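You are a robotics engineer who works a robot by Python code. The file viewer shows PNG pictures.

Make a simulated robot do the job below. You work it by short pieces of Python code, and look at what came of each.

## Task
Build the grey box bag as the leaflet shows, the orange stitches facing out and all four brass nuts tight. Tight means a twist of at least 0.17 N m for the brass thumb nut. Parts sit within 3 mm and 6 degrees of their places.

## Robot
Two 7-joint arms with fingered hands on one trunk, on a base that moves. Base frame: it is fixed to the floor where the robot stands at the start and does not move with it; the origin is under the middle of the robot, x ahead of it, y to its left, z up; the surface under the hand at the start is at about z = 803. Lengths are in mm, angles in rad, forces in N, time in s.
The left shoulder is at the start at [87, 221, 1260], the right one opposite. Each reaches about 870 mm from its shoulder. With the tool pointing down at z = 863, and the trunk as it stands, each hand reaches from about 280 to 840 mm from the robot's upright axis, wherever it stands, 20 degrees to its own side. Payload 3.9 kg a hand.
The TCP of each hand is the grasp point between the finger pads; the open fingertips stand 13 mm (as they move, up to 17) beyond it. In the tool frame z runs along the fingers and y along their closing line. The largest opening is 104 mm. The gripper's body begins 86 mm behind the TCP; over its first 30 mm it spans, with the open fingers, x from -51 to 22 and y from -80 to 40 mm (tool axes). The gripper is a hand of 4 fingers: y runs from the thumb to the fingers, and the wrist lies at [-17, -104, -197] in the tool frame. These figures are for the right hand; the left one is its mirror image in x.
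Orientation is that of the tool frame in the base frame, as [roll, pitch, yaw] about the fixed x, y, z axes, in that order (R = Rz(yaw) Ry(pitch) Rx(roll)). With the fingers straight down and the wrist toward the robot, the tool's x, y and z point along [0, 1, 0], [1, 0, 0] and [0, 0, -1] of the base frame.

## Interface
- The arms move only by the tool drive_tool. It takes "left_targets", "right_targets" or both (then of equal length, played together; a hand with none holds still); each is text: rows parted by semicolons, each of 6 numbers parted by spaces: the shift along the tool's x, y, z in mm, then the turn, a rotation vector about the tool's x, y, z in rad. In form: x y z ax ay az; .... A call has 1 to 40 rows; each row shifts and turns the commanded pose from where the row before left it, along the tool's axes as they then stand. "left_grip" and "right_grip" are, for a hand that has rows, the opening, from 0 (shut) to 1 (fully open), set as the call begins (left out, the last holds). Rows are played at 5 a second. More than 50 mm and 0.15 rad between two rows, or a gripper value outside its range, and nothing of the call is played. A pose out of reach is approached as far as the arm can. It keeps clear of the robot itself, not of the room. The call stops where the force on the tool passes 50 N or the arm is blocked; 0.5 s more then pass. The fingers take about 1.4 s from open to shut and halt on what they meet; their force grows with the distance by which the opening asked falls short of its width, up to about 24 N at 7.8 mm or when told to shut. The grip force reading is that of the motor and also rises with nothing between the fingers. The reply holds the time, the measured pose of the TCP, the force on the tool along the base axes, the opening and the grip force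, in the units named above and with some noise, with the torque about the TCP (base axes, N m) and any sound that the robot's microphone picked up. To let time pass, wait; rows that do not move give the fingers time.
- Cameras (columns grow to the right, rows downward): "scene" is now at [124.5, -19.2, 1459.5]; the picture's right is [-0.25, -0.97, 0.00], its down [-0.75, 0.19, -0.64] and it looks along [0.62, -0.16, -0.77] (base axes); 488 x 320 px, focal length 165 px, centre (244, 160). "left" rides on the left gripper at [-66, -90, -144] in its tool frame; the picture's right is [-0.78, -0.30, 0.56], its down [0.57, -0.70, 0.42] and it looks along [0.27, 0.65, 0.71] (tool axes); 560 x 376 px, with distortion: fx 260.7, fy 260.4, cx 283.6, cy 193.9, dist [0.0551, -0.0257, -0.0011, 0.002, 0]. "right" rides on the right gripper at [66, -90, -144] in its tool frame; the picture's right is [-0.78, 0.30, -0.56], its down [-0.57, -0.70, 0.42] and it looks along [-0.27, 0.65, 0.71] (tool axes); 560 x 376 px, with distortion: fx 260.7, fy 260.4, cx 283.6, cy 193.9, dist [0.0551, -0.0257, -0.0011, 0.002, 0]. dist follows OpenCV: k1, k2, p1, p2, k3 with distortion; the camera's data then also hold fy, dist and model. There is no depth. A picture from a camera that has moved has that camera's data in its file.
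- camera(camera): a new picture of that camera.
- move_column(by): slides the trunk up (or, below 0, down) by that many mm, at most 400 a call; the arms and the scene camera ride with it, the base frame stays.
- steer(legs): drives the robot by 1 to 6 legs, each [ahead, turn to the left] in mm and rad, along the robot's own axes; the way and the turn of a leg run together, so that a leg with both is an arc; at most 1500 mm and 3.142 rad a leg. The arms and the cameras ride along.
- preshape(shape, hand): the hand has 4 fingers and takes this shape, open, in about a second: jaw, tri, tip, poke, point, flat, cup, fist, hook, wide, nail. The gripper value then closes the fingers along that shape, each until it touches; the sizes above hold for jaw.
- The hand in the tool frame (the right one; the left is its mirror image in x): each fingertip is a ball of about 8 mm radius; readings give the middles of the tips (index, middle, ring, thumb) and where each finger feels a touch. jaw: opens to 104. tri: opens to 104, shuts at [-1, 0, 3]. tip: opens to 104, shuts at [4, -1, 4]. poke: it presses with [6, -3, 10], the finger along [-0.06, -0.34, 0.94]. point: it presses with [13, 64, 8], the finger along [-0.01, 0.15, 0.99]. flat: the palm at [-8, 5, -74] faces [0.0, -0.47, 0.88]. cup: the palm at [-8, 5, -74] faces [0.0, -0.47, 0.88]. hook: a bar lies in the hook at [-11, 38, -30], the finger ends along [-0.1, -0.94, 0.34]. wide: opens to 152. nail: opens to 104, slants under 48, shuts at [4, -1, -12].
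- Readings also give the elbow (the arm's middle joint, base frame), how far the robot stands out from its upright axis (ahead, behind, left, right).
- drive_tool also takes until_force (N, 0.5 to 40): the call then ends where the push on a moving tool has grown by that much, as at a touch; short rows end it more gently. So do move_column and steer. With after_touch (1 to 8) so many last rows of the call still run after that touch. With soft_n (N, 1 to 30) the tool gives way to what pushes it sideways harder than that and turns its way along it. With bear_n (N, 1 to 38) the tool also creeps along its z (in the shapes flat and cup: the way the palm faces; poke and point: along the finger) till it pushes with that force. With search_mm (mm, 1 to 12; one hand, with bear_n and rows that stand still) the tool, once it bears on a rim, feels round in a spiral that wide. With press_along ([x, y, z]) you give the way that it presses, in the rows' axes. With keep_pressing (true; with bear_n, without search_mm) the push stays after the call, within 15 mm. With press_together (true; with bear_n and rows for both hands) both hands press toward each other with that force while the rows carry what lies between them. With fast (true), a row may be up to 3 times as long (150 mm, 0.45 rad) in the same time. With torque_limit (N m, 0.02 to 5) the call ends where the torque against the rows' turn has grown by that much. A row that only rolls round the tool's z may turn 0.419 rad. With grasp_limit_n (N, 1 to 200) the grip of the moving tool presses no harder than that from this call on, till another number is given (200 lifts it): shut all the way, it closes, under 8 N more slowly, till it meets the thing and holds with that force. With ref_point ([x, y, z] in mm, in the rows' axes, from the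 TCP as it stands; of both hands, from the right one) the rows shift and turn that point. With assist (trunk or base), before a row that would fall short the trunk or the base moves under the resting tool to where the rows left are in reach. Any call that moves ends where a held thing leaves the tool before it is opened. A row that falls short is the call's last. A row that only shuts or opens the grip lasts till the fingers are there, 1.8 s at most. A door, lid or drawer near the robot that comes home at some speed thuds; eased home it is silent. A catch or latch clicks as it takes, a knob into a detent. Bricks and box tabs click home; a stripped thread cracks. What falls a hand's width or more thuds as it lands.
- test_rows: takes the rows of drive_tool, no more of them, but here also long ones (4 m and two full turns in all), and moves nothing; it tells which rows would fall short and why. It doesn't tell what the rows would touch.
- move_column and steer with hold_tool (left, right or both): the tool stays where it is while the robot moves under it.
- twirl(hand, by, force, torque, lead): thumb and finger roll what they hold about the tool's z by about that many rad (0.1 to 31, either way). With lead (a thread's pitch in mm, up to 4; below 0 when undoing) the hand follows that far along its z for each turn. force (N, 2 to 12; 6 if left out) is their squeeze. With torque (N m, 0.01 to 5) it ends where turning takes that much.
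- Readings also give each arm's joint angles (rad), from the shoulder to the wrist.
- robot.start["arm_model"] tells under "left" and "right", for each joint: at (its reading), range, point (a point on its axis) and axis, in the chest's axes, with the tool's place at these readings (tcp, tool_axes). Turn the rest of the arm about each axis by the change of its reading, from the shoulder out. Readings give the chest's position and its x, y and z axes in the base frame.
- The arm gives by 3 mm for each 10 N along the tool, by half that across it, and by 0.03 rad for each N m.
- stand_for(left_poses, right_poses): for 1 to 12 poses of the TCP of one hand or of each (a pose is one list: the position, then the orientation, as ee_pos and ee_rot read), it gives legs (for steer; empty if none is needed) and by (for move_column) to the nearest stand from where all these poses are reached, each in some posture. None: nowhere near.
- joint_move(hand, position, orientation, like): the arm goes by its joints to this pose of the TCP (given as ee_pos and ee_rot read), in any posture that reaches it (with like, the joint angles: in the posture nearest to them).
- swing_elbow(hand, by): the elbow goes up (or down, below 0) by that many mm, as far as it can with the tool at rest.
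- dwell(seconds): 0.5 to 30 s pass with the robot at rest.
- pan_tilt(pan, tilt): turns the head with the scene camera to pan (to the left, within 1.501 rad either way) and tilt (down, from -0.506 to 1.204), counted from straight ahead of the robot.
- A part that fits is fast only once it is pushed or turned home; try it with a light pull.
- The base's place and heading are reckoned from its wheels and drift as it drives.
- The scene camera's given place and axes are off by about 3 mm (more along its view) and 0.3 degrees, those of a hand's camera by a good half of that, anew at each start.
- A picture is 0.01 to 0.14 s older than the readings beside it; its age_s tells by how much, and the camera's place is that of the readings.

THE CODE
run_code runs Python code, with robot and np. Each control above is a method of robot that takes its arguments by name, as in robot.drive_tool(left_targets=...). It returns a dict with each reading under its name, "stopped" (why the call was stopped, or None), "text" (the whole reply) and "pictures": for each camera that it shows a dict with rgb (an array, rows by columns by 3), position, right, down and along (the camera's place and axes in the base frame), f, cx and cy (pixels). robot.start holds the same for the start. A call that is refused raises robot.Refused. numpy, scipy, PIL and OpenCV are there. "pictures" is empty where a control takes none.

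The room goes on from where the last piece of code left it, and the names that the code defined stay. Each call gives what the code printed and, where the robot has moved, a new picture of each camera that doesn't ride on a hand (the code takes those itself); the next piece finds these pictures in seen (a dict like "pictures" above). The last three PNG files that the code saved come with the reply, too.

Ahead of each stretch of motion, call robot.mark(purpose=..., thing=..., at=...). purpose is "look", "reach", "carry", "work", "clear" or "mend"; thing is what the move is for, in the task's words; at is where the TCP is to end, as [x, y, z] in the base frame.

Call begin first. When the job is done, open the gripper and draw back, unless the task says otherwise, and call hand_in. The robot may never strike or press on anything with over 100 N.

Request:
begin()

```text
The code runs in /workdir/runs/start0.
time: 0.0
left_ee_pos: [594.9, 118.2, 1108.6]
left_ee_rot: [-3.141, 0.002, 1.572]
left_contact_force: [-0.7, -0.1, 0.2]
left_moment: [0.01, -0.05, 0.03]
left_width: 103.7
left_grasp_force: 0.0
left_shape: jaw
left_fingertips: [[-12.6, 59.0, 2.8], [10.5, 60.0, 4.7], [35.3, 59.7, 0.4], [-0.9, -60.2, 1.0]]
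left_joint angles: [0.937, 0.918, -0.761, 2.065, 0.791, -1.587, 1.103]
left_elbow: [300.7, 403.4, 1181.5]
right_ee_pos: [455.8, -332.3, 1082.2]
right_ee_rot: [-3.139, 0.0, 1.571]
right_contact_force: [-0.6, 0.7, -1.3]
right_moment: [0.01, 0.01, 0.01]
right_width: 103.9
right_grasp_force: 0.1
right_shape: jaw
right_fingertips: [[12.9, 59.4, 2.4], [-11.3, 59.8, 4.0], [-34.6, 59.0, -0.1], [-0.2, -60.1, 1.0]]
right_joint angles: [0.159, 2.56, -0.524, 2.51, 1.084, -0.23, 1.363]
right_elbow: [70.9, -391.4, 1485.6]
trunk travel left (down, up): [-705.0, 235.0]
robot x, y, heading: [0.4, -0.4, 0.002]
stands out: [672.0, 235.0, 477.0, 468.0]
chest position: [-0.8, -0.6, 1250.6]
chest axes: [[1.0, 0.0, -0.0002], [0.0, 1.0, 0.0], [0.0002, 0.0, 1.0]]
head pan, tilt: [-0.251, 0.88]
at 0 s; pictures: scene
```

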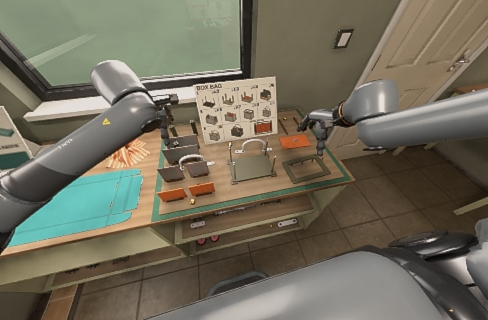

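```python
from PIL import Image
import cv2, json
def save(p,name,s=1):
    im=Image.fromarray(p['rgb'])
    if s!=1: im=im.resize((int(im.width*s),int(im.height*s)),Image.LANCZOS)
    im.save(name)
pics={}
for c in ['scene','left','right']:
    r=robot.camera(camera=c)
    p=r['pictures'][c]; pics[c]=p
    print(c,{k:v for k,v in p.items() if k!='rgb'})
    save(p,f'{c}0.png',3 if c=='scene' else 2)
print(r['text'])
print(robot.start.keys())
print(robot.start['arm_model'])
```

```text
scene {'position': array([ 124.5,  -19.2, 1459.5]), 'right': array([-0.2486, -0.9686,  0.    ]), 'down': array([-0.7459,  0.1915, -0.6379]), 'along': array([ 0.6179, -0.1586, -0.7701]), 'f': 165.1, 'cx': 244.0, 'cy': 160.0, 'age_s': 0.03}
left {'position': array([ 505.5,   52.6, 1253.1]), 'right': array([-0.2959, -0.7768, -0.5559]), 'down': array([-0.7027,  0.5712, -0.4241]), 'along': array([ 0.6471,  0.2651, -0.7149]), 'f': 260.7, 'cx': 283.6, 'cy': 193.9, 'fy': 260.4, 'dist': array([ 0.0551, -0.0257, -0.0011,  0.002 ,  0.    ]), 'model': 'radial', 'age_s': 0.029}
right {'position': array([ 366.6, -267.8, 1225.4]), 'right': array([ 0.2979, -0.7765,  0.5553]), 'down': array([-0.7024, -0.5723, -0.4233]), 'along': array([ 0.6463, -0.264 , -0.7159]), 'f': 260.7, 'cx': 283.6, 'cy': 193.9, 'fy': 260.4, 'dist': array([ 0.0551, -0.0257, -0.0011,  0.002 ,  0.    ]), 'model': 'radial', 'age_s': 0.024}
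taken
dict_keys(['stopped', 'text', 'time', 'left_ee_pos', 'left_ee_rot', 'left_contact_force', 'left_moment', 'left_width', 'left_grasp_force', 'left_shape', 'left_fingertips', 'left_joint angles', 'left_elbow', 'right_ee_pos', 'right_ee_rot', 'right_contact_force', 'right_moment', 'right_width', 'right_grasp_force', 'right_shape', 'right_fingertips', 'right_joint angles', 'right_elbow', 'trunk travel left (down, up)', 'robot x, y, heading', 'stands out', 'chest position', 'chest axes', 'head pan, tilt', 'pictures', 'arm_model'])
{'left': {'at': [0.93707, 0.91857, -0.76044, 2.06403, 0.79098, -1.58563, 1.10375], 'range': [[-1.15192, 2.96706], [-0.40143, 2.56563], [-2.56563, 2.56563], [0.03491, 2.51327], [-2.86234, 2.86234], [-2.00713, 2.00713], [-3.00197, 3.00197]], 'point': [[69.8, 153.6, 0.1], [86.4, 220.6, 8.1], [143.3, 281.1, -17.0], [298.6, 403.0, -70.7], [364.6, 314.9, -45.1], [489.8, 135.8, 53.6], [522.9, 135.8, 9.7]], 'axis': [[0.0, -0.9554, -0.2955], [0.5921, -0.2381, 0.7699], [-0.6565, -0.6966, 0.2894], [-0.0695, -0.3262, -0.9427], [-0.3508, 0.8927, -0.2831], [-0.7129, -0.4505, -0.5374], [-0.6019, 0.0, 0.7985]], 'slides': [False, False, False, False, False, False, False], 'tcp': [594.3, 119.0, -142.9], 'tool_axes': [[-0.0002, 1.0, -0.0002], [1.0, 0.0002, 0.0002], [0.0002, -0.0002, -1.0]]}, 'right': {'at': [0.15952, 2.56005, -0.5236, 2.50996, 1.08315, -0.23056, 1.36293], 'range': [[-1.15192, 2.96706], [-0.40143, 2.56563], [-2.56563, 2.56563], [0.03491, 2.51327], [-2.86234, 2.86234], [-2.00713, 2.00713], [-3.00197, 3.00197]], 'point': [[69.8, -153.5, 0.1], [73.1, -222.9, 0.3], [64.3, -270.8, 72.2], [71.1, -393.7, 235.6], [159.3, -388.0, 165.1], [351.7, -349.0, 27.4], [384.8, -349.0, -16.5]], 'axis': [[0.0, -0.9553, 0.2956], [-0.9873, -0.0469, -0.1519], [-0.1011,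 -0.5517, 0.8279], [0.3874, 0.7446, 0.5435], [0.6226, 0.2234, -0.7499], [0.7822, -0.2067, 0.5878], [0.6008, -0.0001, -0.7994]], 'slides': [False, False, False, False, False, False, False], 'tcp': [455.9, -332.2, -169.2], 'tool_axes': [[0.0004, 1.0, 0.0002], [1.0, -0.0004, -0.0013], [-0.0013, 0.0002, -1.0]]}}
at 0 s; pictures: scene0.png, left0.png, right0.png
```

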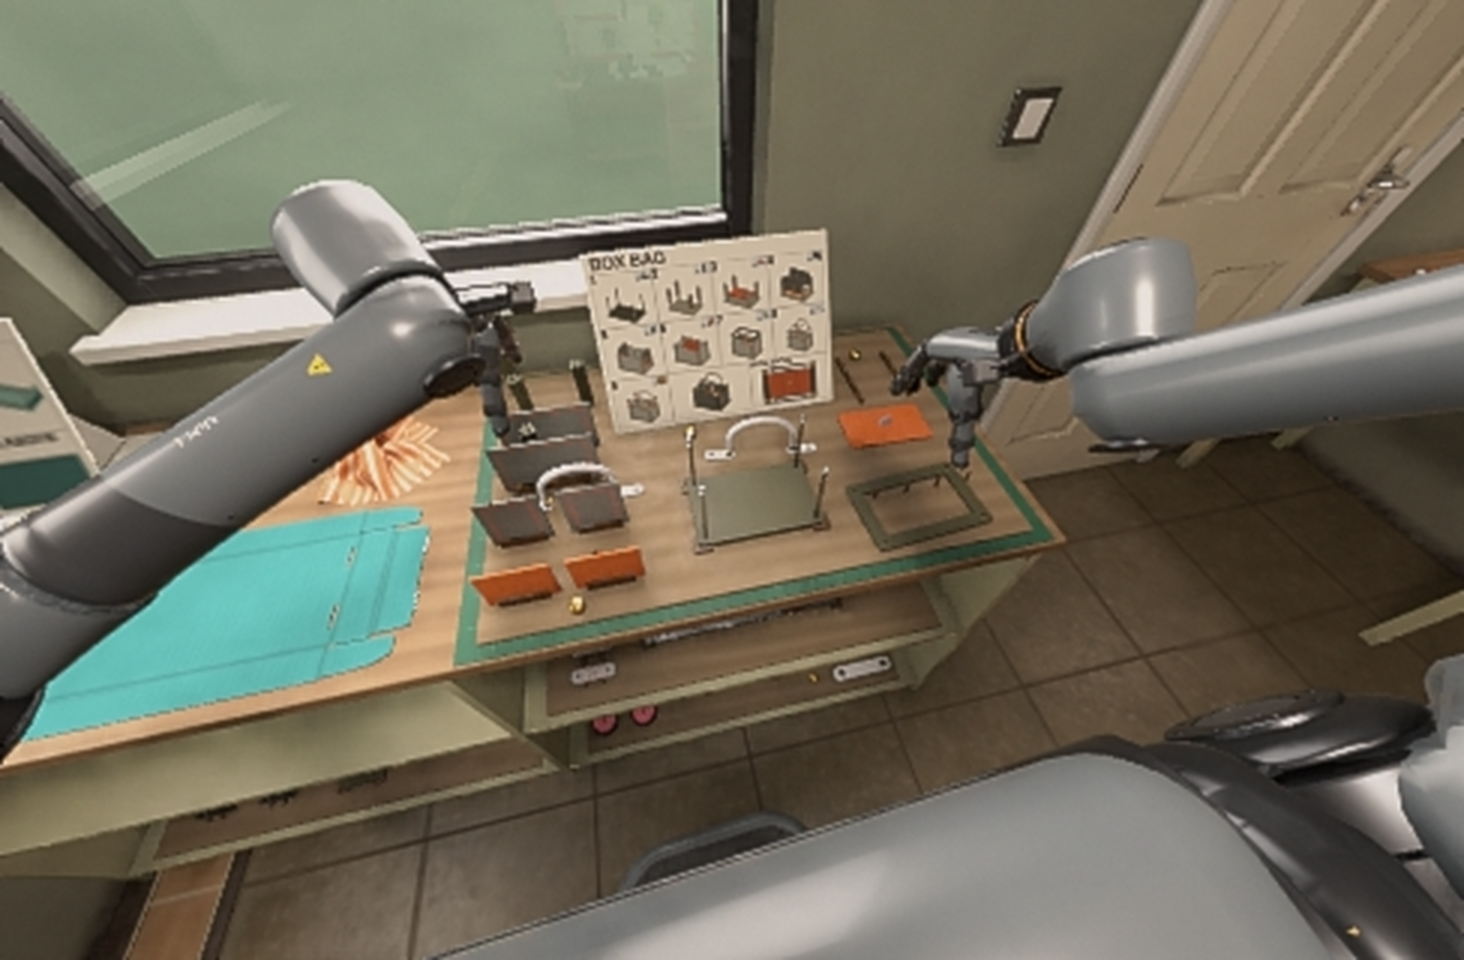

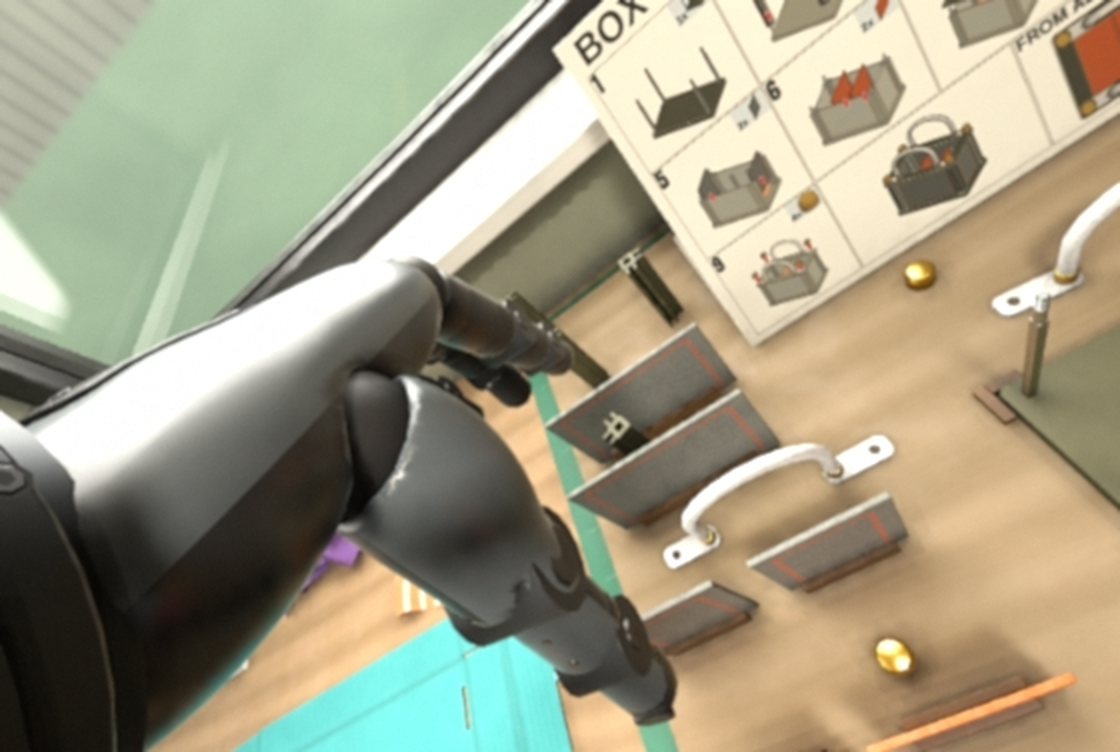

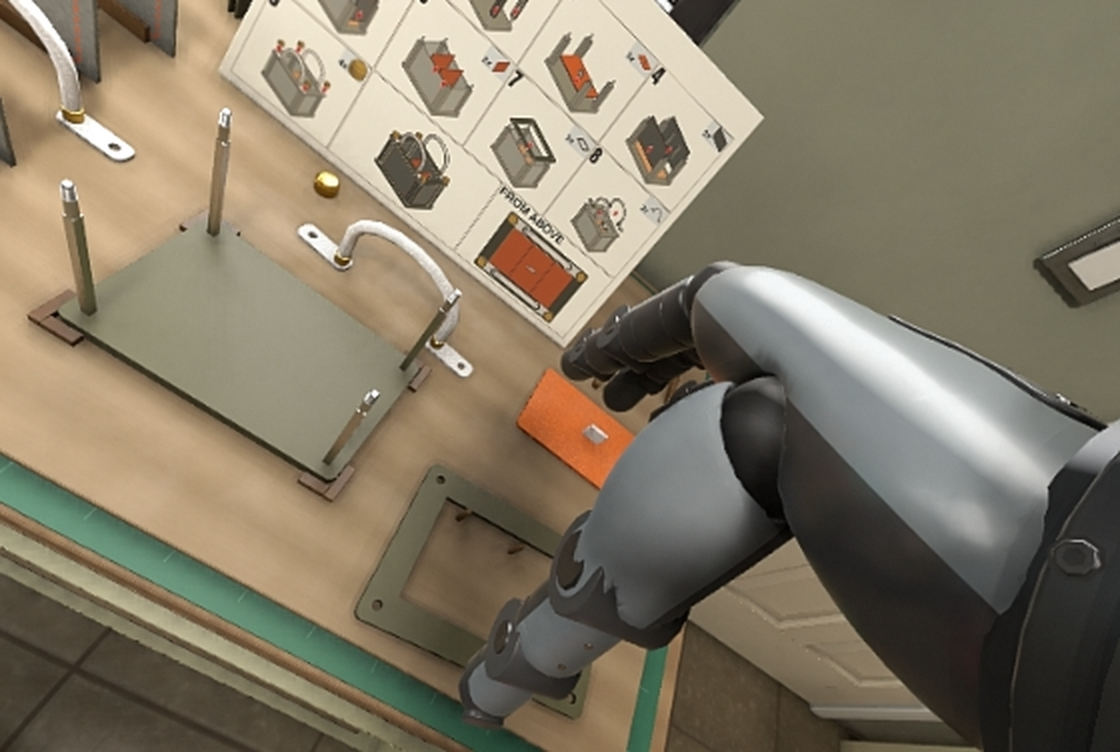

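```python
def undist_pts(p,uv):
    uv=np.asarray(uv,float).reshape(-1,2)
    K=np.array([[p['f'],0,p['cx']],[0,p.get('fy',p['f']),p['cy']],[0,0,1]])
    d=np.asarray(p.get('dist',np.zeros(5)),float)
    return cv2.undistortPoints(uv.reshape(-1,1,2),K,d).reshape(-1,2)
def ray(p,uv):
    n=undist_pts(p,uv)
    d=n[:,0:1]*p['right']+n[:,1:2]*p['down']+p['along']
    return d/np.linalg.norm(d,axis=1,keepdims=True)
def onz(p,uv,z):
    d=ray(p,uv); o=np.asarray(p['position'])
    t=(z-o[2])/d[:,2]
    return (o+d*t[:,None]).squeeze()
def proj(p,P):
    P=np.asarray(P,float).reshape(-1,3)-p['position']
    X=np.stack([P@p['right'],P@p['down'],P@p['along']],1)
    x=X[:,0]/X[:,2]; y=X[:,1]/X[:,2]
    k1,k2,p1,p2,k3=p.get('dist',np.zeros(5))
    r2=x*x+y*y; f=1+k1*r2+k2*r2*r2+k3*r2**3
    xd=x*f+2*p1*x*y+p2*(r2+2*x*x); yd=y*f+p1*(r2+2*y*y)+2*p2*x*y
    return np.stack([p['f']*xd+p['cx'],p.get('fy',p['f'])*yd+p['cy']],1)
def tri(obs):
    A=np.zeros((3,3));b=np.zeros(3)
    for p,uv in obs:
        d=ray(p,uv)[0]; M=np.eye(3)-np.outer(d,d); A+=M; b+=M@p['position']
    X=np.linalg.solve(A,b)
    res=[np.linalg.norm(np.cross(ray(p,uv)[0],X-p['position'])) for p,uv in obs]
    return X,np.round(res,1)
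def crop(p,box,s,name,grid=None):
    im=Image.fromarray(p['rgb']).crop(box)
    im=im.resize((int(im.width*s),int(im.height*s)),Image.BICUBIC)
    if grid:
        from PIL import ImageDraw
        d=ImageDraw.Draw(im)
        for u in range((box[0]//grid+1)*grid,box[2],grid):
            x=(u-box[0]+.5)*s; d.line([(x,0),(x,8)],fill=(255,0,0)); d.text((x+2,8),str(u),fill=(255,0,0))
        for v in range((box[1]//grid+1)*grid,box[3],grid):
            y=(v-box[1]+.5)*s; d.line([(0,y),(8,y)],fill=(255,0,0)); d.text((10,y-4),str(v),fill=(255,0,0))
    im.save(name)
def avg(c,n=8):
    ps=[robot.camera(camera=c)['pictures'][c] for _ in range(n)]
    p=dict(ps[-1]); p['rgb']=np.clip(np.mean([q['rgb'].astype(float) for q in ps],0)+.5,0,255).astype(np.uint8)
    for k in ['position','right','down','along']: p[k]=np.mean([q[k] for q in ps],0)
    return p
for c in ['scene','left','right']: pics[c]=avg(c)
S0,L0,R0=pics['scene'],pics['left'],pics['right']
crop(S0,(140,70,360,230),7,'a.png',10)
crop(R0,(100,0,390,180),5,'b.png',20)
crop(L0,(270,0,560,180),5,'c.png',20)
```

```text
at 0 s; pictures: a.png, b.png, c.png
```

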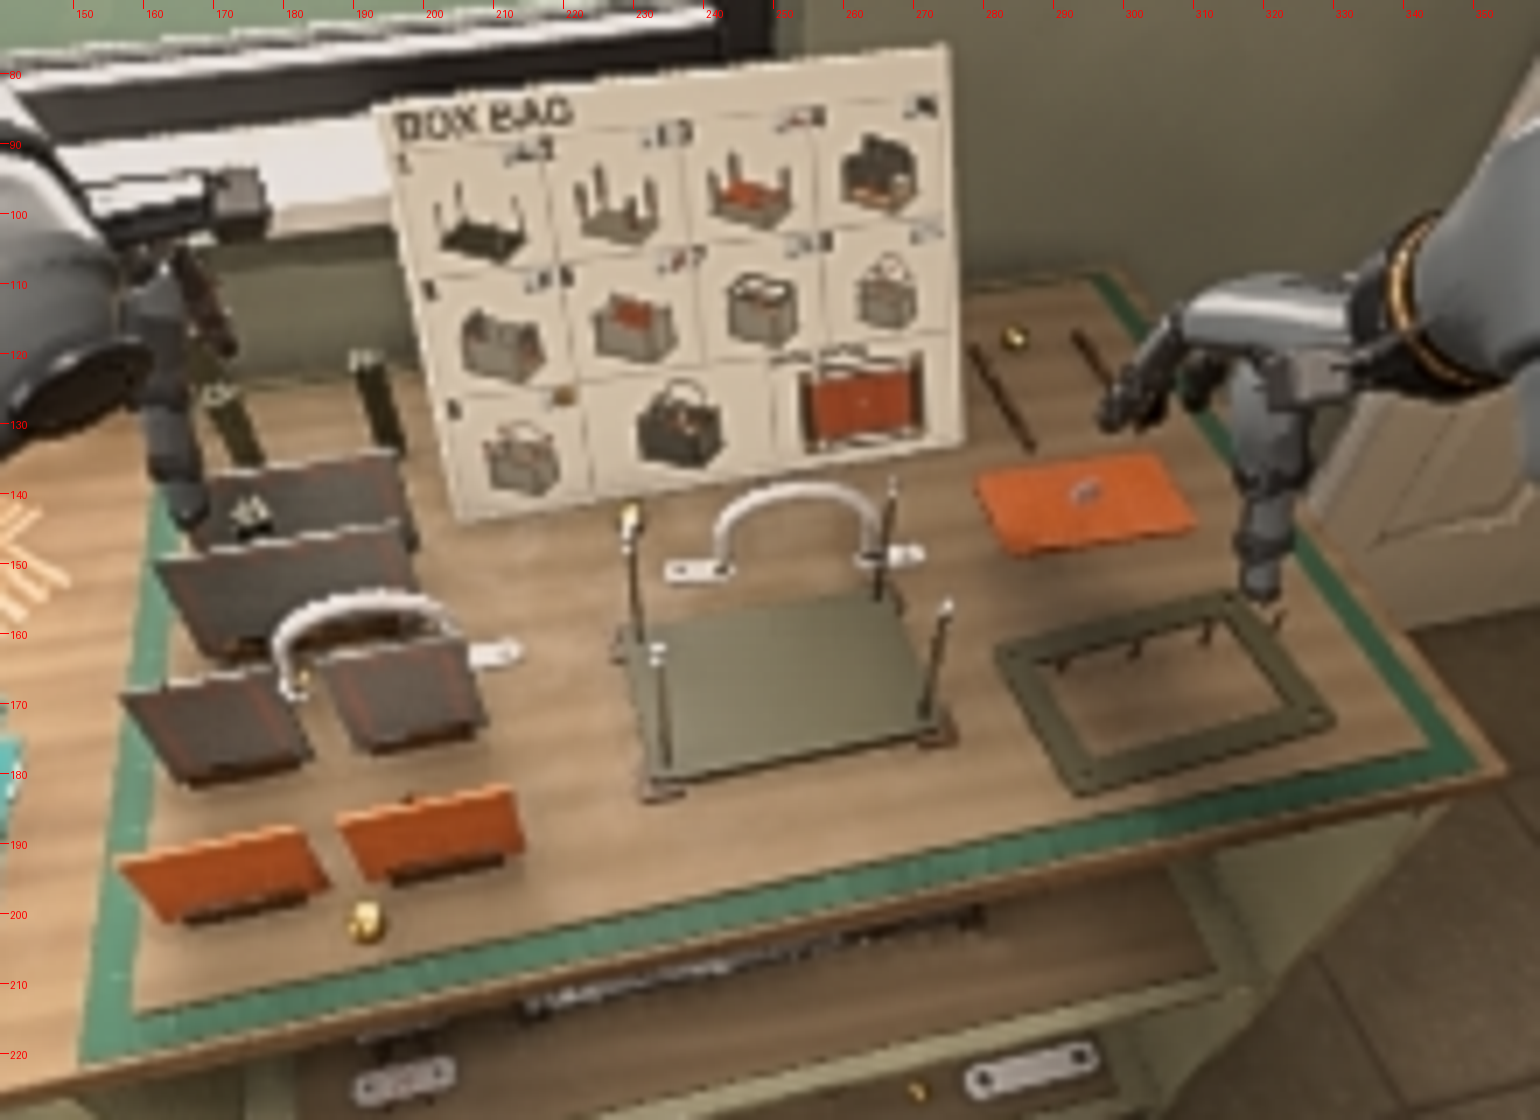

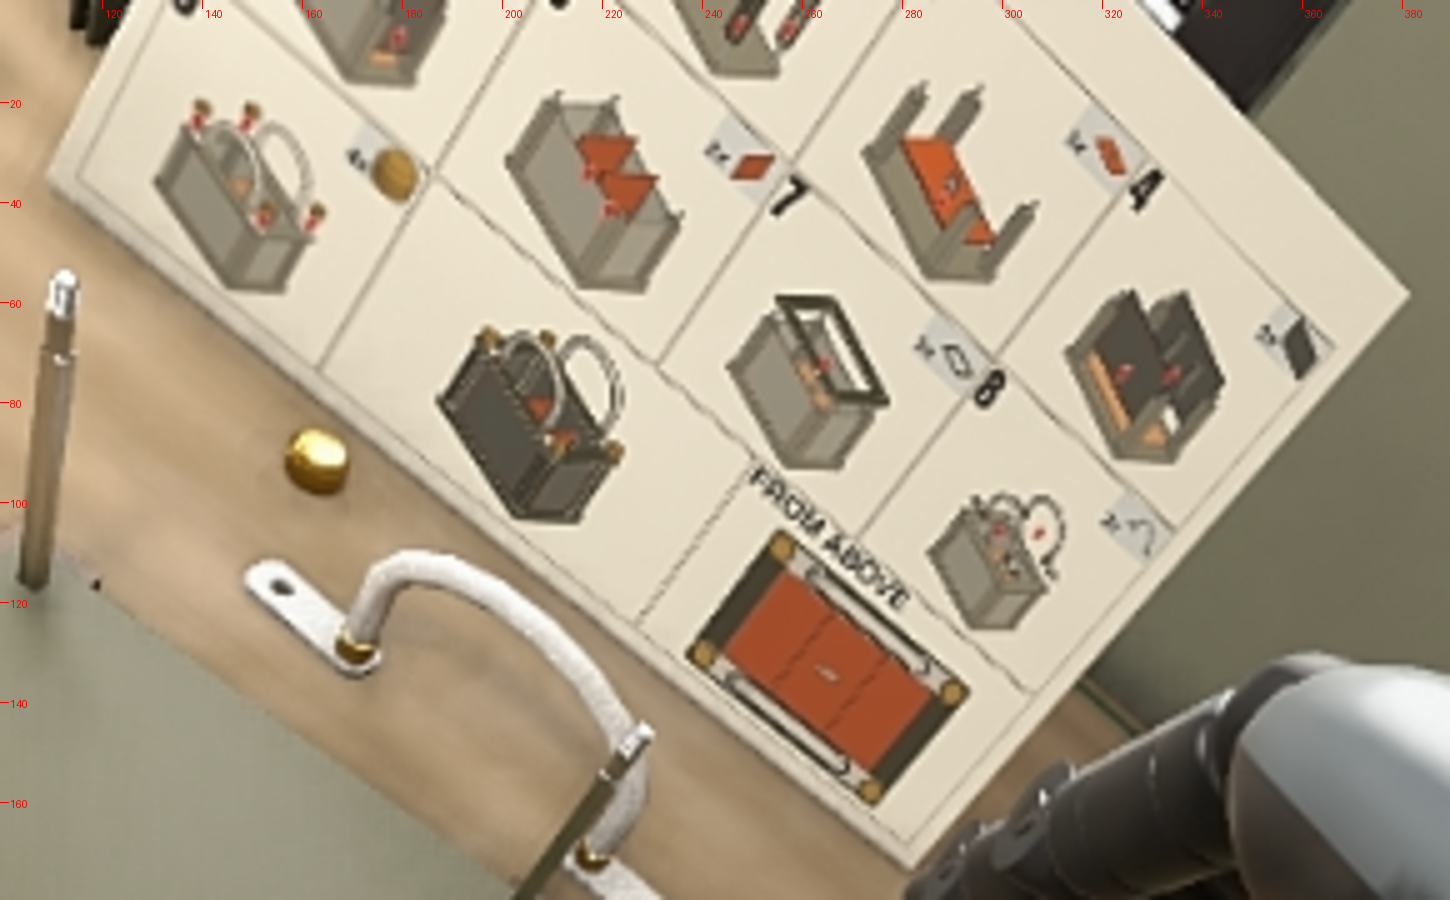

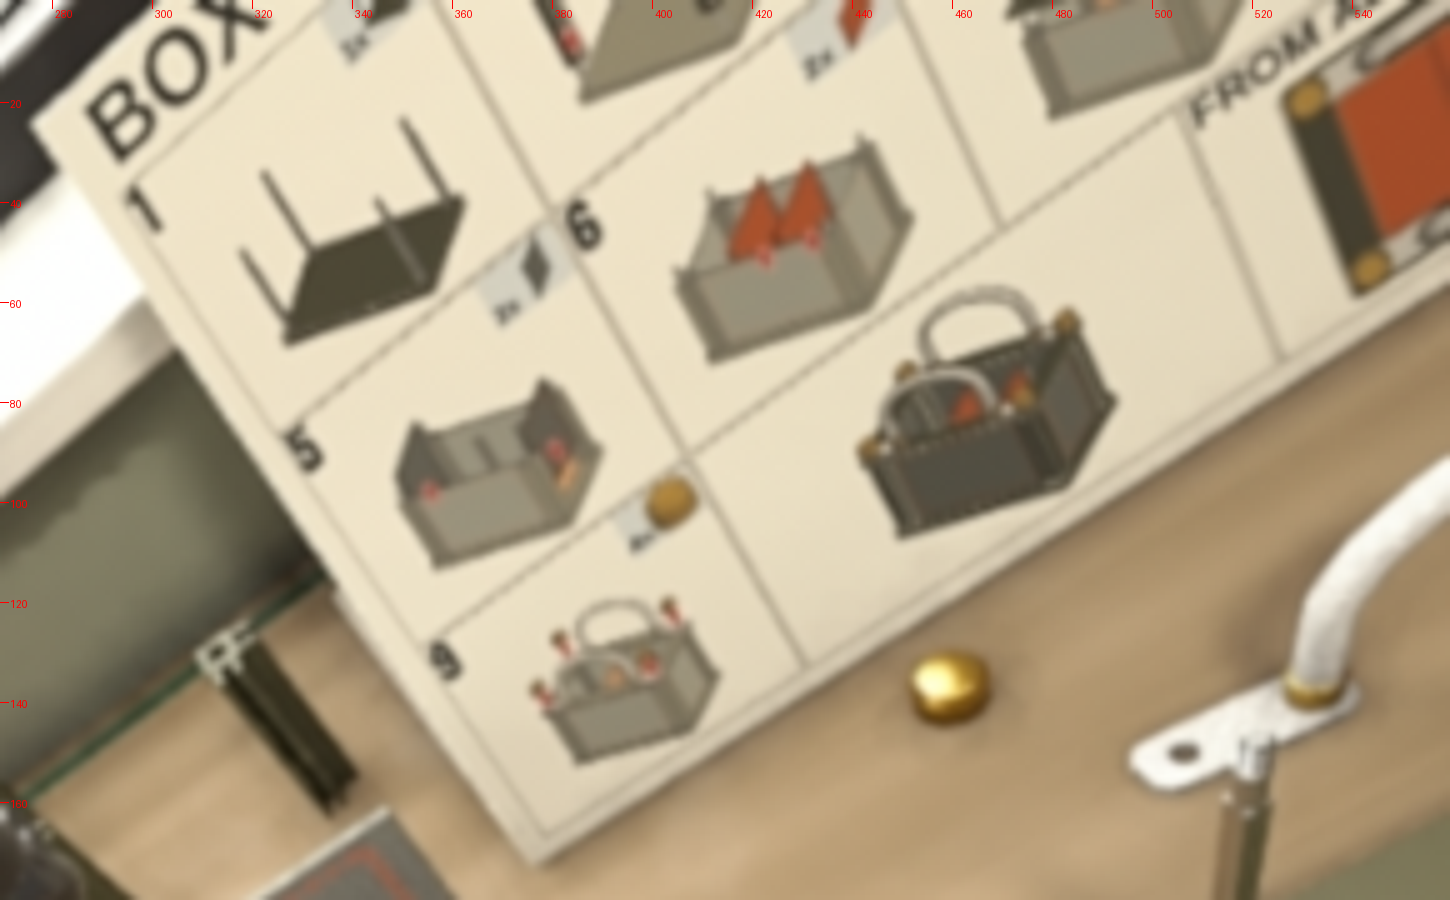

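```python
crop(R0,(0,30,300,280),5,'a.png',20)
crop(L0,(240,110,560,376),4.5,'b.png',20)
crop(R0,(150,160,350,376),5,'c.png',20)
```

```text
at 0 s; pictures: a.png, b.png, c.png
```

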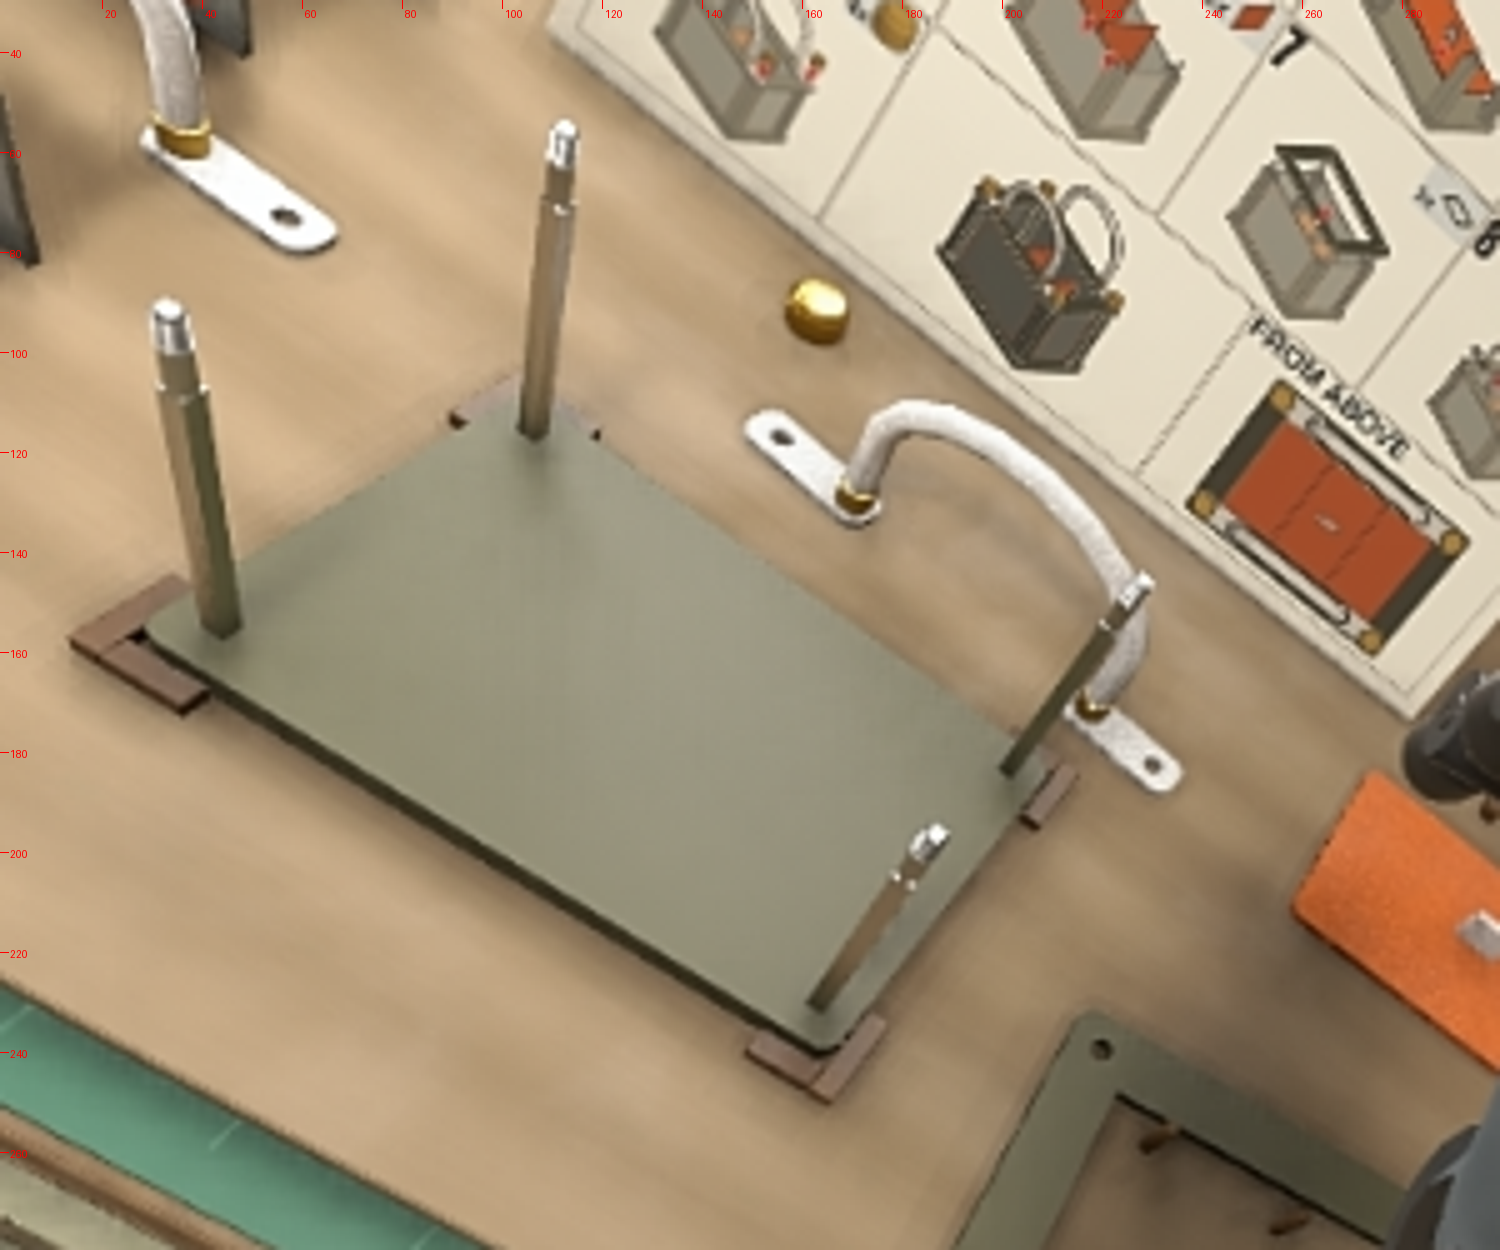

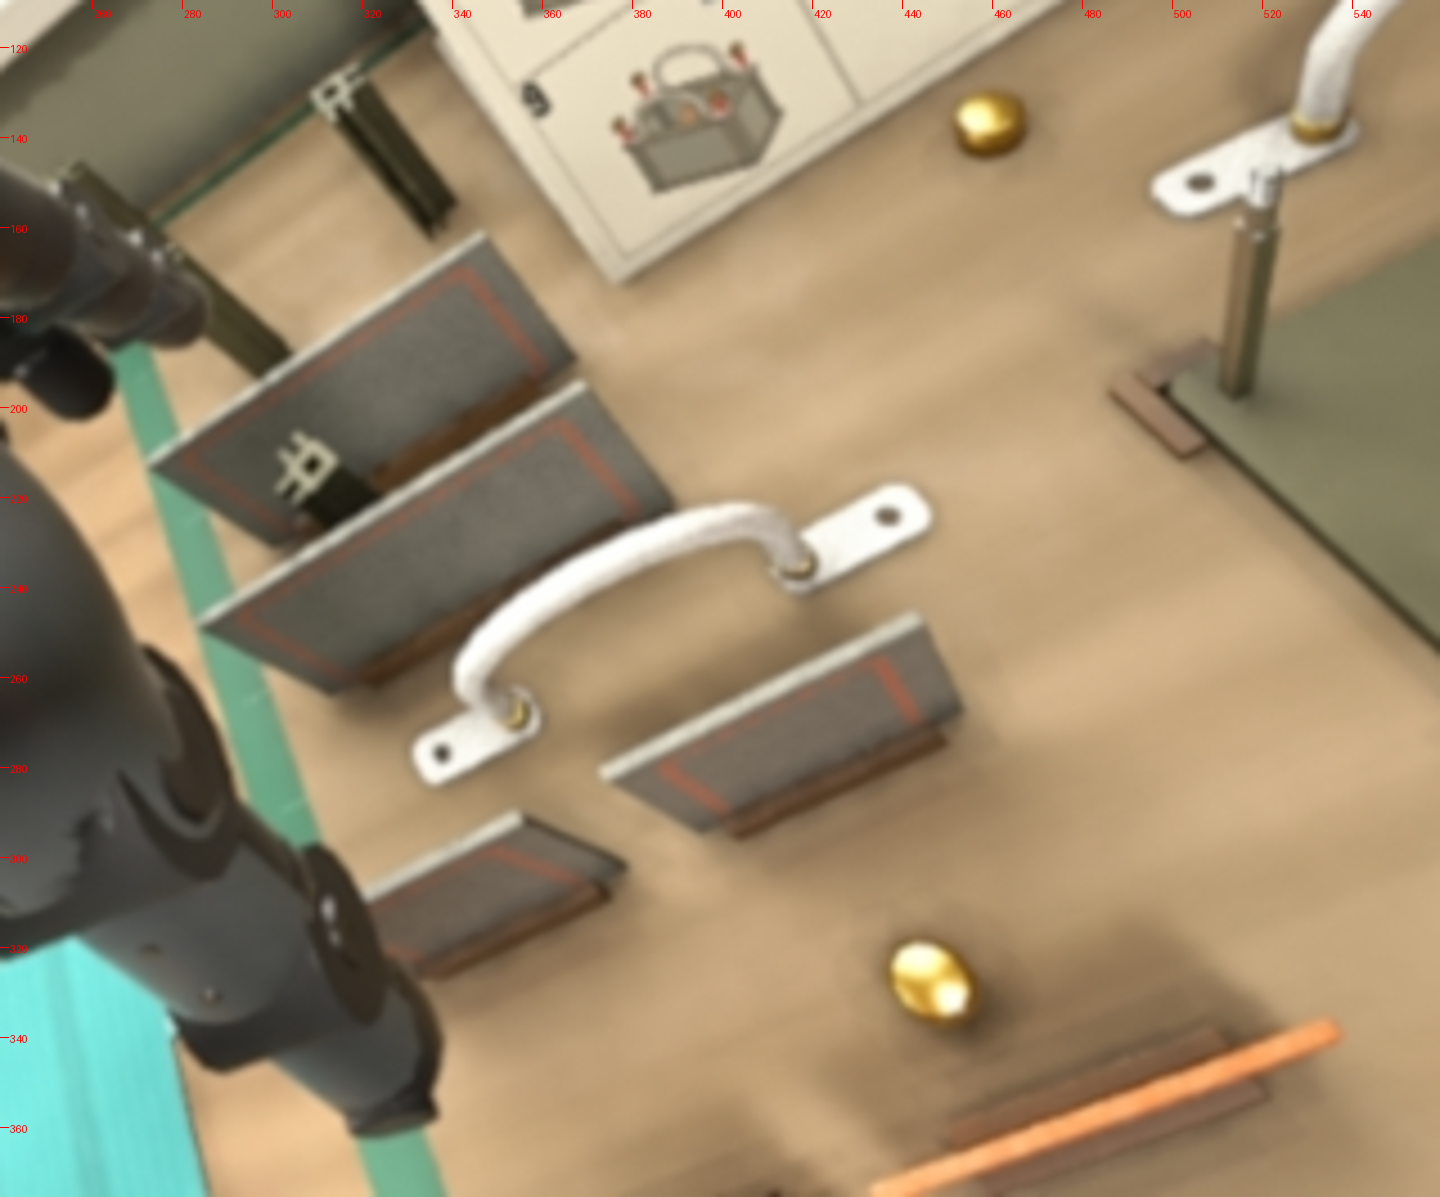

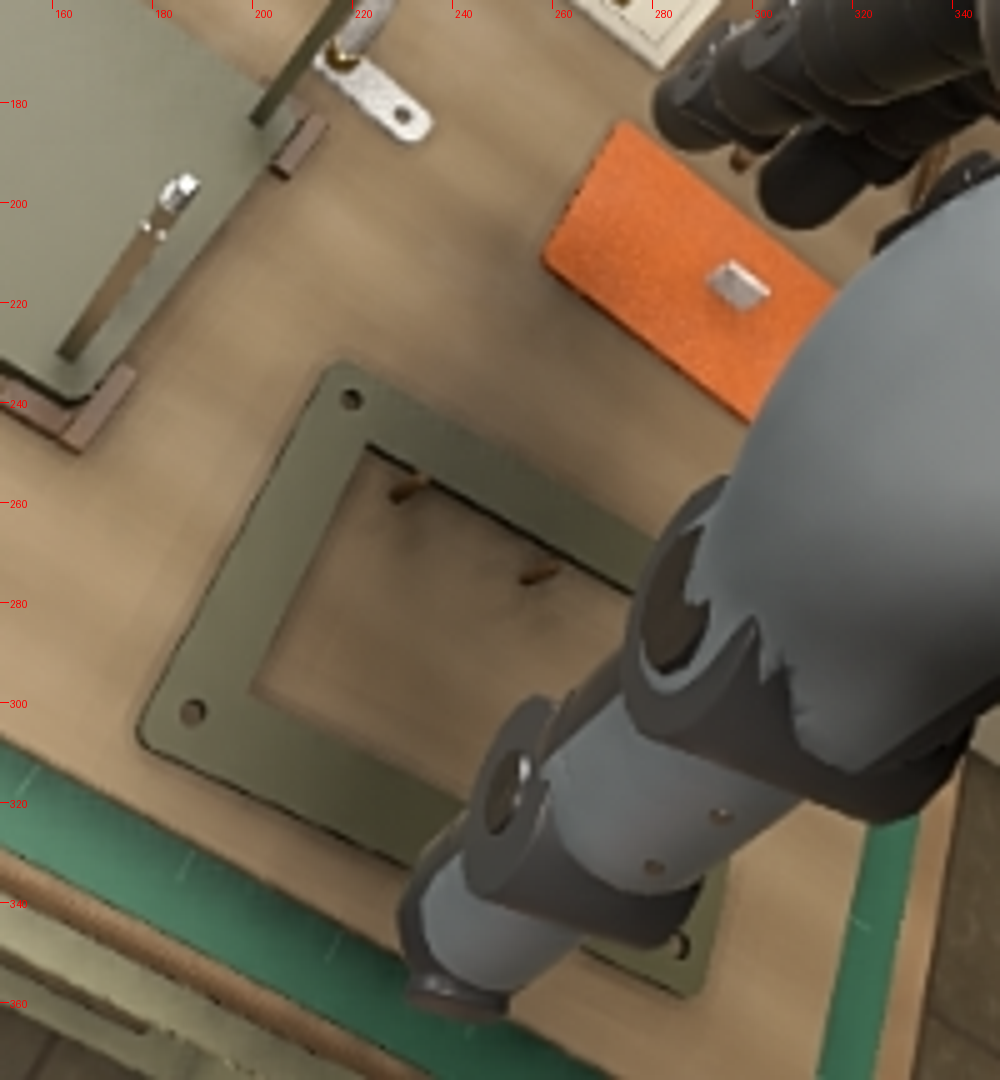

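```python
np.set_printoptions(precision=1,suppress=True)
r_=lambda x,y:(x/5,30+y/5)
l_=lambda x,y:(240+x/4.5,110+y/4.5)
s_=lambda x,y:(140+x/7,70+y/7)
r2=lambda x,y:(150+x/5,160+y/5)
print('BL top',tri([(R0,r_(563,128)),(L0,l_(1265,177))]))
print('BL shoulder',tri([(R0,r_(557,207)),(L0,l_(1256,228))]))
print('BL foot',tri([(R0,r_(535,432)),(L0,l_(1237,392))]))
print('nut',tri([(R0,r_(817,311)),(L0,l_(990,123))]))
print('h2 hole',tri([(R0,r_(781,437)),(L0,l_(1201,183))]),tri([(R0,r_(781,437)),(L0,l_(1201,183)),(S0,s_(682,570))]))
print('h1 hole',tri([(R0,r_(286,217)),(L0,l_(888,516))]))
print('leaflet corner',tri([(R0,(100+47/5,178/5)),(L0,l_(618,287))]))
for n,uv in dict(BL=(535,432),FL=(222,630),FR=(818,1004),BR=(1009,770)).items(): print(n,onz(R0,r_(*uv),808))
print('FL top',tri([(R0,r_(169,310)),(S0,s_(657,652))]))
print('FR top',tri([(R0,r_(937,833)),(S0,s_(946,605))]))
print('BR top',tri([(R0,r_(1143,581)),(S0,s_(893,486))]))
print('frame holes',tri([(R0,r2(351,400)),(S0,s_(1017,655))]),tri([(R0,r2(193,712)),(S0,s_(1086,775))]),tri([(R0,r2(680,945)),(S0,s_(1314,712))]))
print('liner',tri([(R0,r2(620,120)),(S0,s_(974,478))]),tri([(R0,r2(541,258)),(S0,s_(1010,553))]),tri([(R0,r2(740,280)),(S0,s_(1086,488))]))
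print('long wall back',tri([(L0,l_(483,234)),(S0,s_(393,452))]))
print('long wall front',tri([(L0,l_(583,383)),(S0,s_(403,524))]),tri([(L0,l_(200,623)),(S0,s_(154,564))]))
print('short wall R',tri([(L0,l_(918,617)),(S0,s_(467,641))]),tri([(L0,l_(602,773)),(S0,s_(313,657))]))
print('short wall L',tri([(L0,l_(520,817)),(S0,s_(278,672))]))
print('divider',tri([(L0,l_(1337,1028)),(S0,s_(511,790))]))
print('post back right',tri([(L0,l_(333,97)),(S0,s_(364,360))]))
print('post mid',tri([(L0,l_(312,465)),(S0,s_(253,514))]))
def ortho(p,z,x0,x1,y0,y1,s,name=None,grid=50):
    xs=x1-(np.arange(int((x1-x0)*s))+.5)/s; ys=y1-(np.arange(int((y1-y0)*s))+.5)/s
    X,Y=np.meshgrid(xs,ys,indexing='ij')
    P=np.stack([X,Y,np.full_like(X,z)],-1).reshape(-1,3)
    uv=proj(p,P)-0.5
    dep=(P-p['position'])@p['along']
    lat=np.linalg.norm(P-p['position']-dep[:,None]*p['along'],axis=1)
    uv[(dep<=0)|(lat>dep*1.9)]=-100
    uv=uv.reshape(len(xs),len(ys),2).astype(np.float32)
    im=Image.fromarray(cv2.remap(p['rgb'],uv[...,0],uv[...,1],cv2.INTER_CUBIC))
    if grid:
        from PIL import ImageDraw
        d=ImageDraw.Draw(im)
        for x in range(int(np.ceil(x0/grid))*grid,int(x1)+1,grid):
            d.text((2,(x1-x)*s-5),str(x),fill=(255,0,0))
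            for y in range(int(np.ceil(y0/grid))*grid,int(y1)+1,grid):
                cx,cy=(y1-y)*s,(x1-x)*s
                d.line([(cx-3,cy),(cx+3,cy)],fill=(0,0,255)); d.line([(cx,cy-3),(cx,cy+3)],fill=(0,0,255))
        for y in range(int(np.ceil(y0/grid))*grid,int(y1)+1,grid): d.text(((y1-y)*s-8,2),str(y),fill=(255,0,0))
    if name: im.save(name)
    return im
ortho(S0,803,380,1000,-650,250,1.6,'a.png')
ortho(L0,803,380,1000,-300,250,2,'b.png')
ortho(R0,803,380,1000,-650,100,2,'c.png')
```

```text
BL top (array([643.6, -89.3, 938.3]), array([1.2, 1.2]))
BL shoulder (array([644.4, -90. , 912.6]), array([1.8, 1.8]))
BL foot (array([643.9, -90.5, 818.1]), array([0.9, 0.9]))
nut (array([ 769.7, -109.7,  812.5]), array([2.3, 2.3]))
h2 hole (array([ 709.2, -134.8,  810. ]), array([1.8, 1.8])) (array([ 709.4, -134.3,  810.9]), array([2.4, 1.5, 1.5]))
h1 hole (array([665.6,   5. , 808.1]), array([1.5, 1.5]))
leaflet corner (array([805. ,  25.1, 808.4]), array([1.1, 1.1]))
BL [649.8 -85.9 808. ]
FL [539.5 -82.2 808. ]
FR [ 533.5 -263.7  808. ]
BR [ 643.6 -267.6  808. ]
FL top (array([539.2, -83.3, 934.5]), array([0.6, 0.6]))
FR top (array([ 538.2, -262.8,  926.2]), array([0.2, 0.2]))
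BR top (array([ 645.7, -266.4,  927.8]), array([0.9, 0.9]))
frame holes (array([ 567.2, -345.7,  815. ]), array([1., 1.])) (array([ 461.3, -348.9,  817. ]), array([1.8, 1.8])) (array([ 466.5, -518.9,  823.2]), array([2.9, 2.9]))
liner (array([ 761.3, -394.6,  798.3]), array([1.6, 1.6])) (array([ 670.8, -387.9,  801.9]), array([1.9, 1.9])) (array([ 718.7, -473.8,  807.2]), array([1.8, 1.8]))
long wall back (array([799.5,  57. , 896.9]), array([1.6, 1.6]))
long wall front (array([722.8,  57.5, 896.3]), array([0.6, 0.6])) (array([725.7, 220.4, 897.4]), array([0.9, 0.9]))
short wall R (array([608.3,  25.3, 896.7]), array([0.4, 0.4])) (array([607.8, 115.8, 909.5]), array([0.7, 0.7]))
short wall L (array([611.4, 142.5, 898.2]), array([2., 2.]))
divider (array([502.8,  13.5, 881.4]), array([0.8, 0.8]))
post back right (array([922.3,  73.7, 890.5]), array([0.3, 0.3]))
post mid (array([755.5, 155.2, 899. ]), array([0.4, 0.4]))
at 0 s; pictures: a.png, b.png, c.png
```

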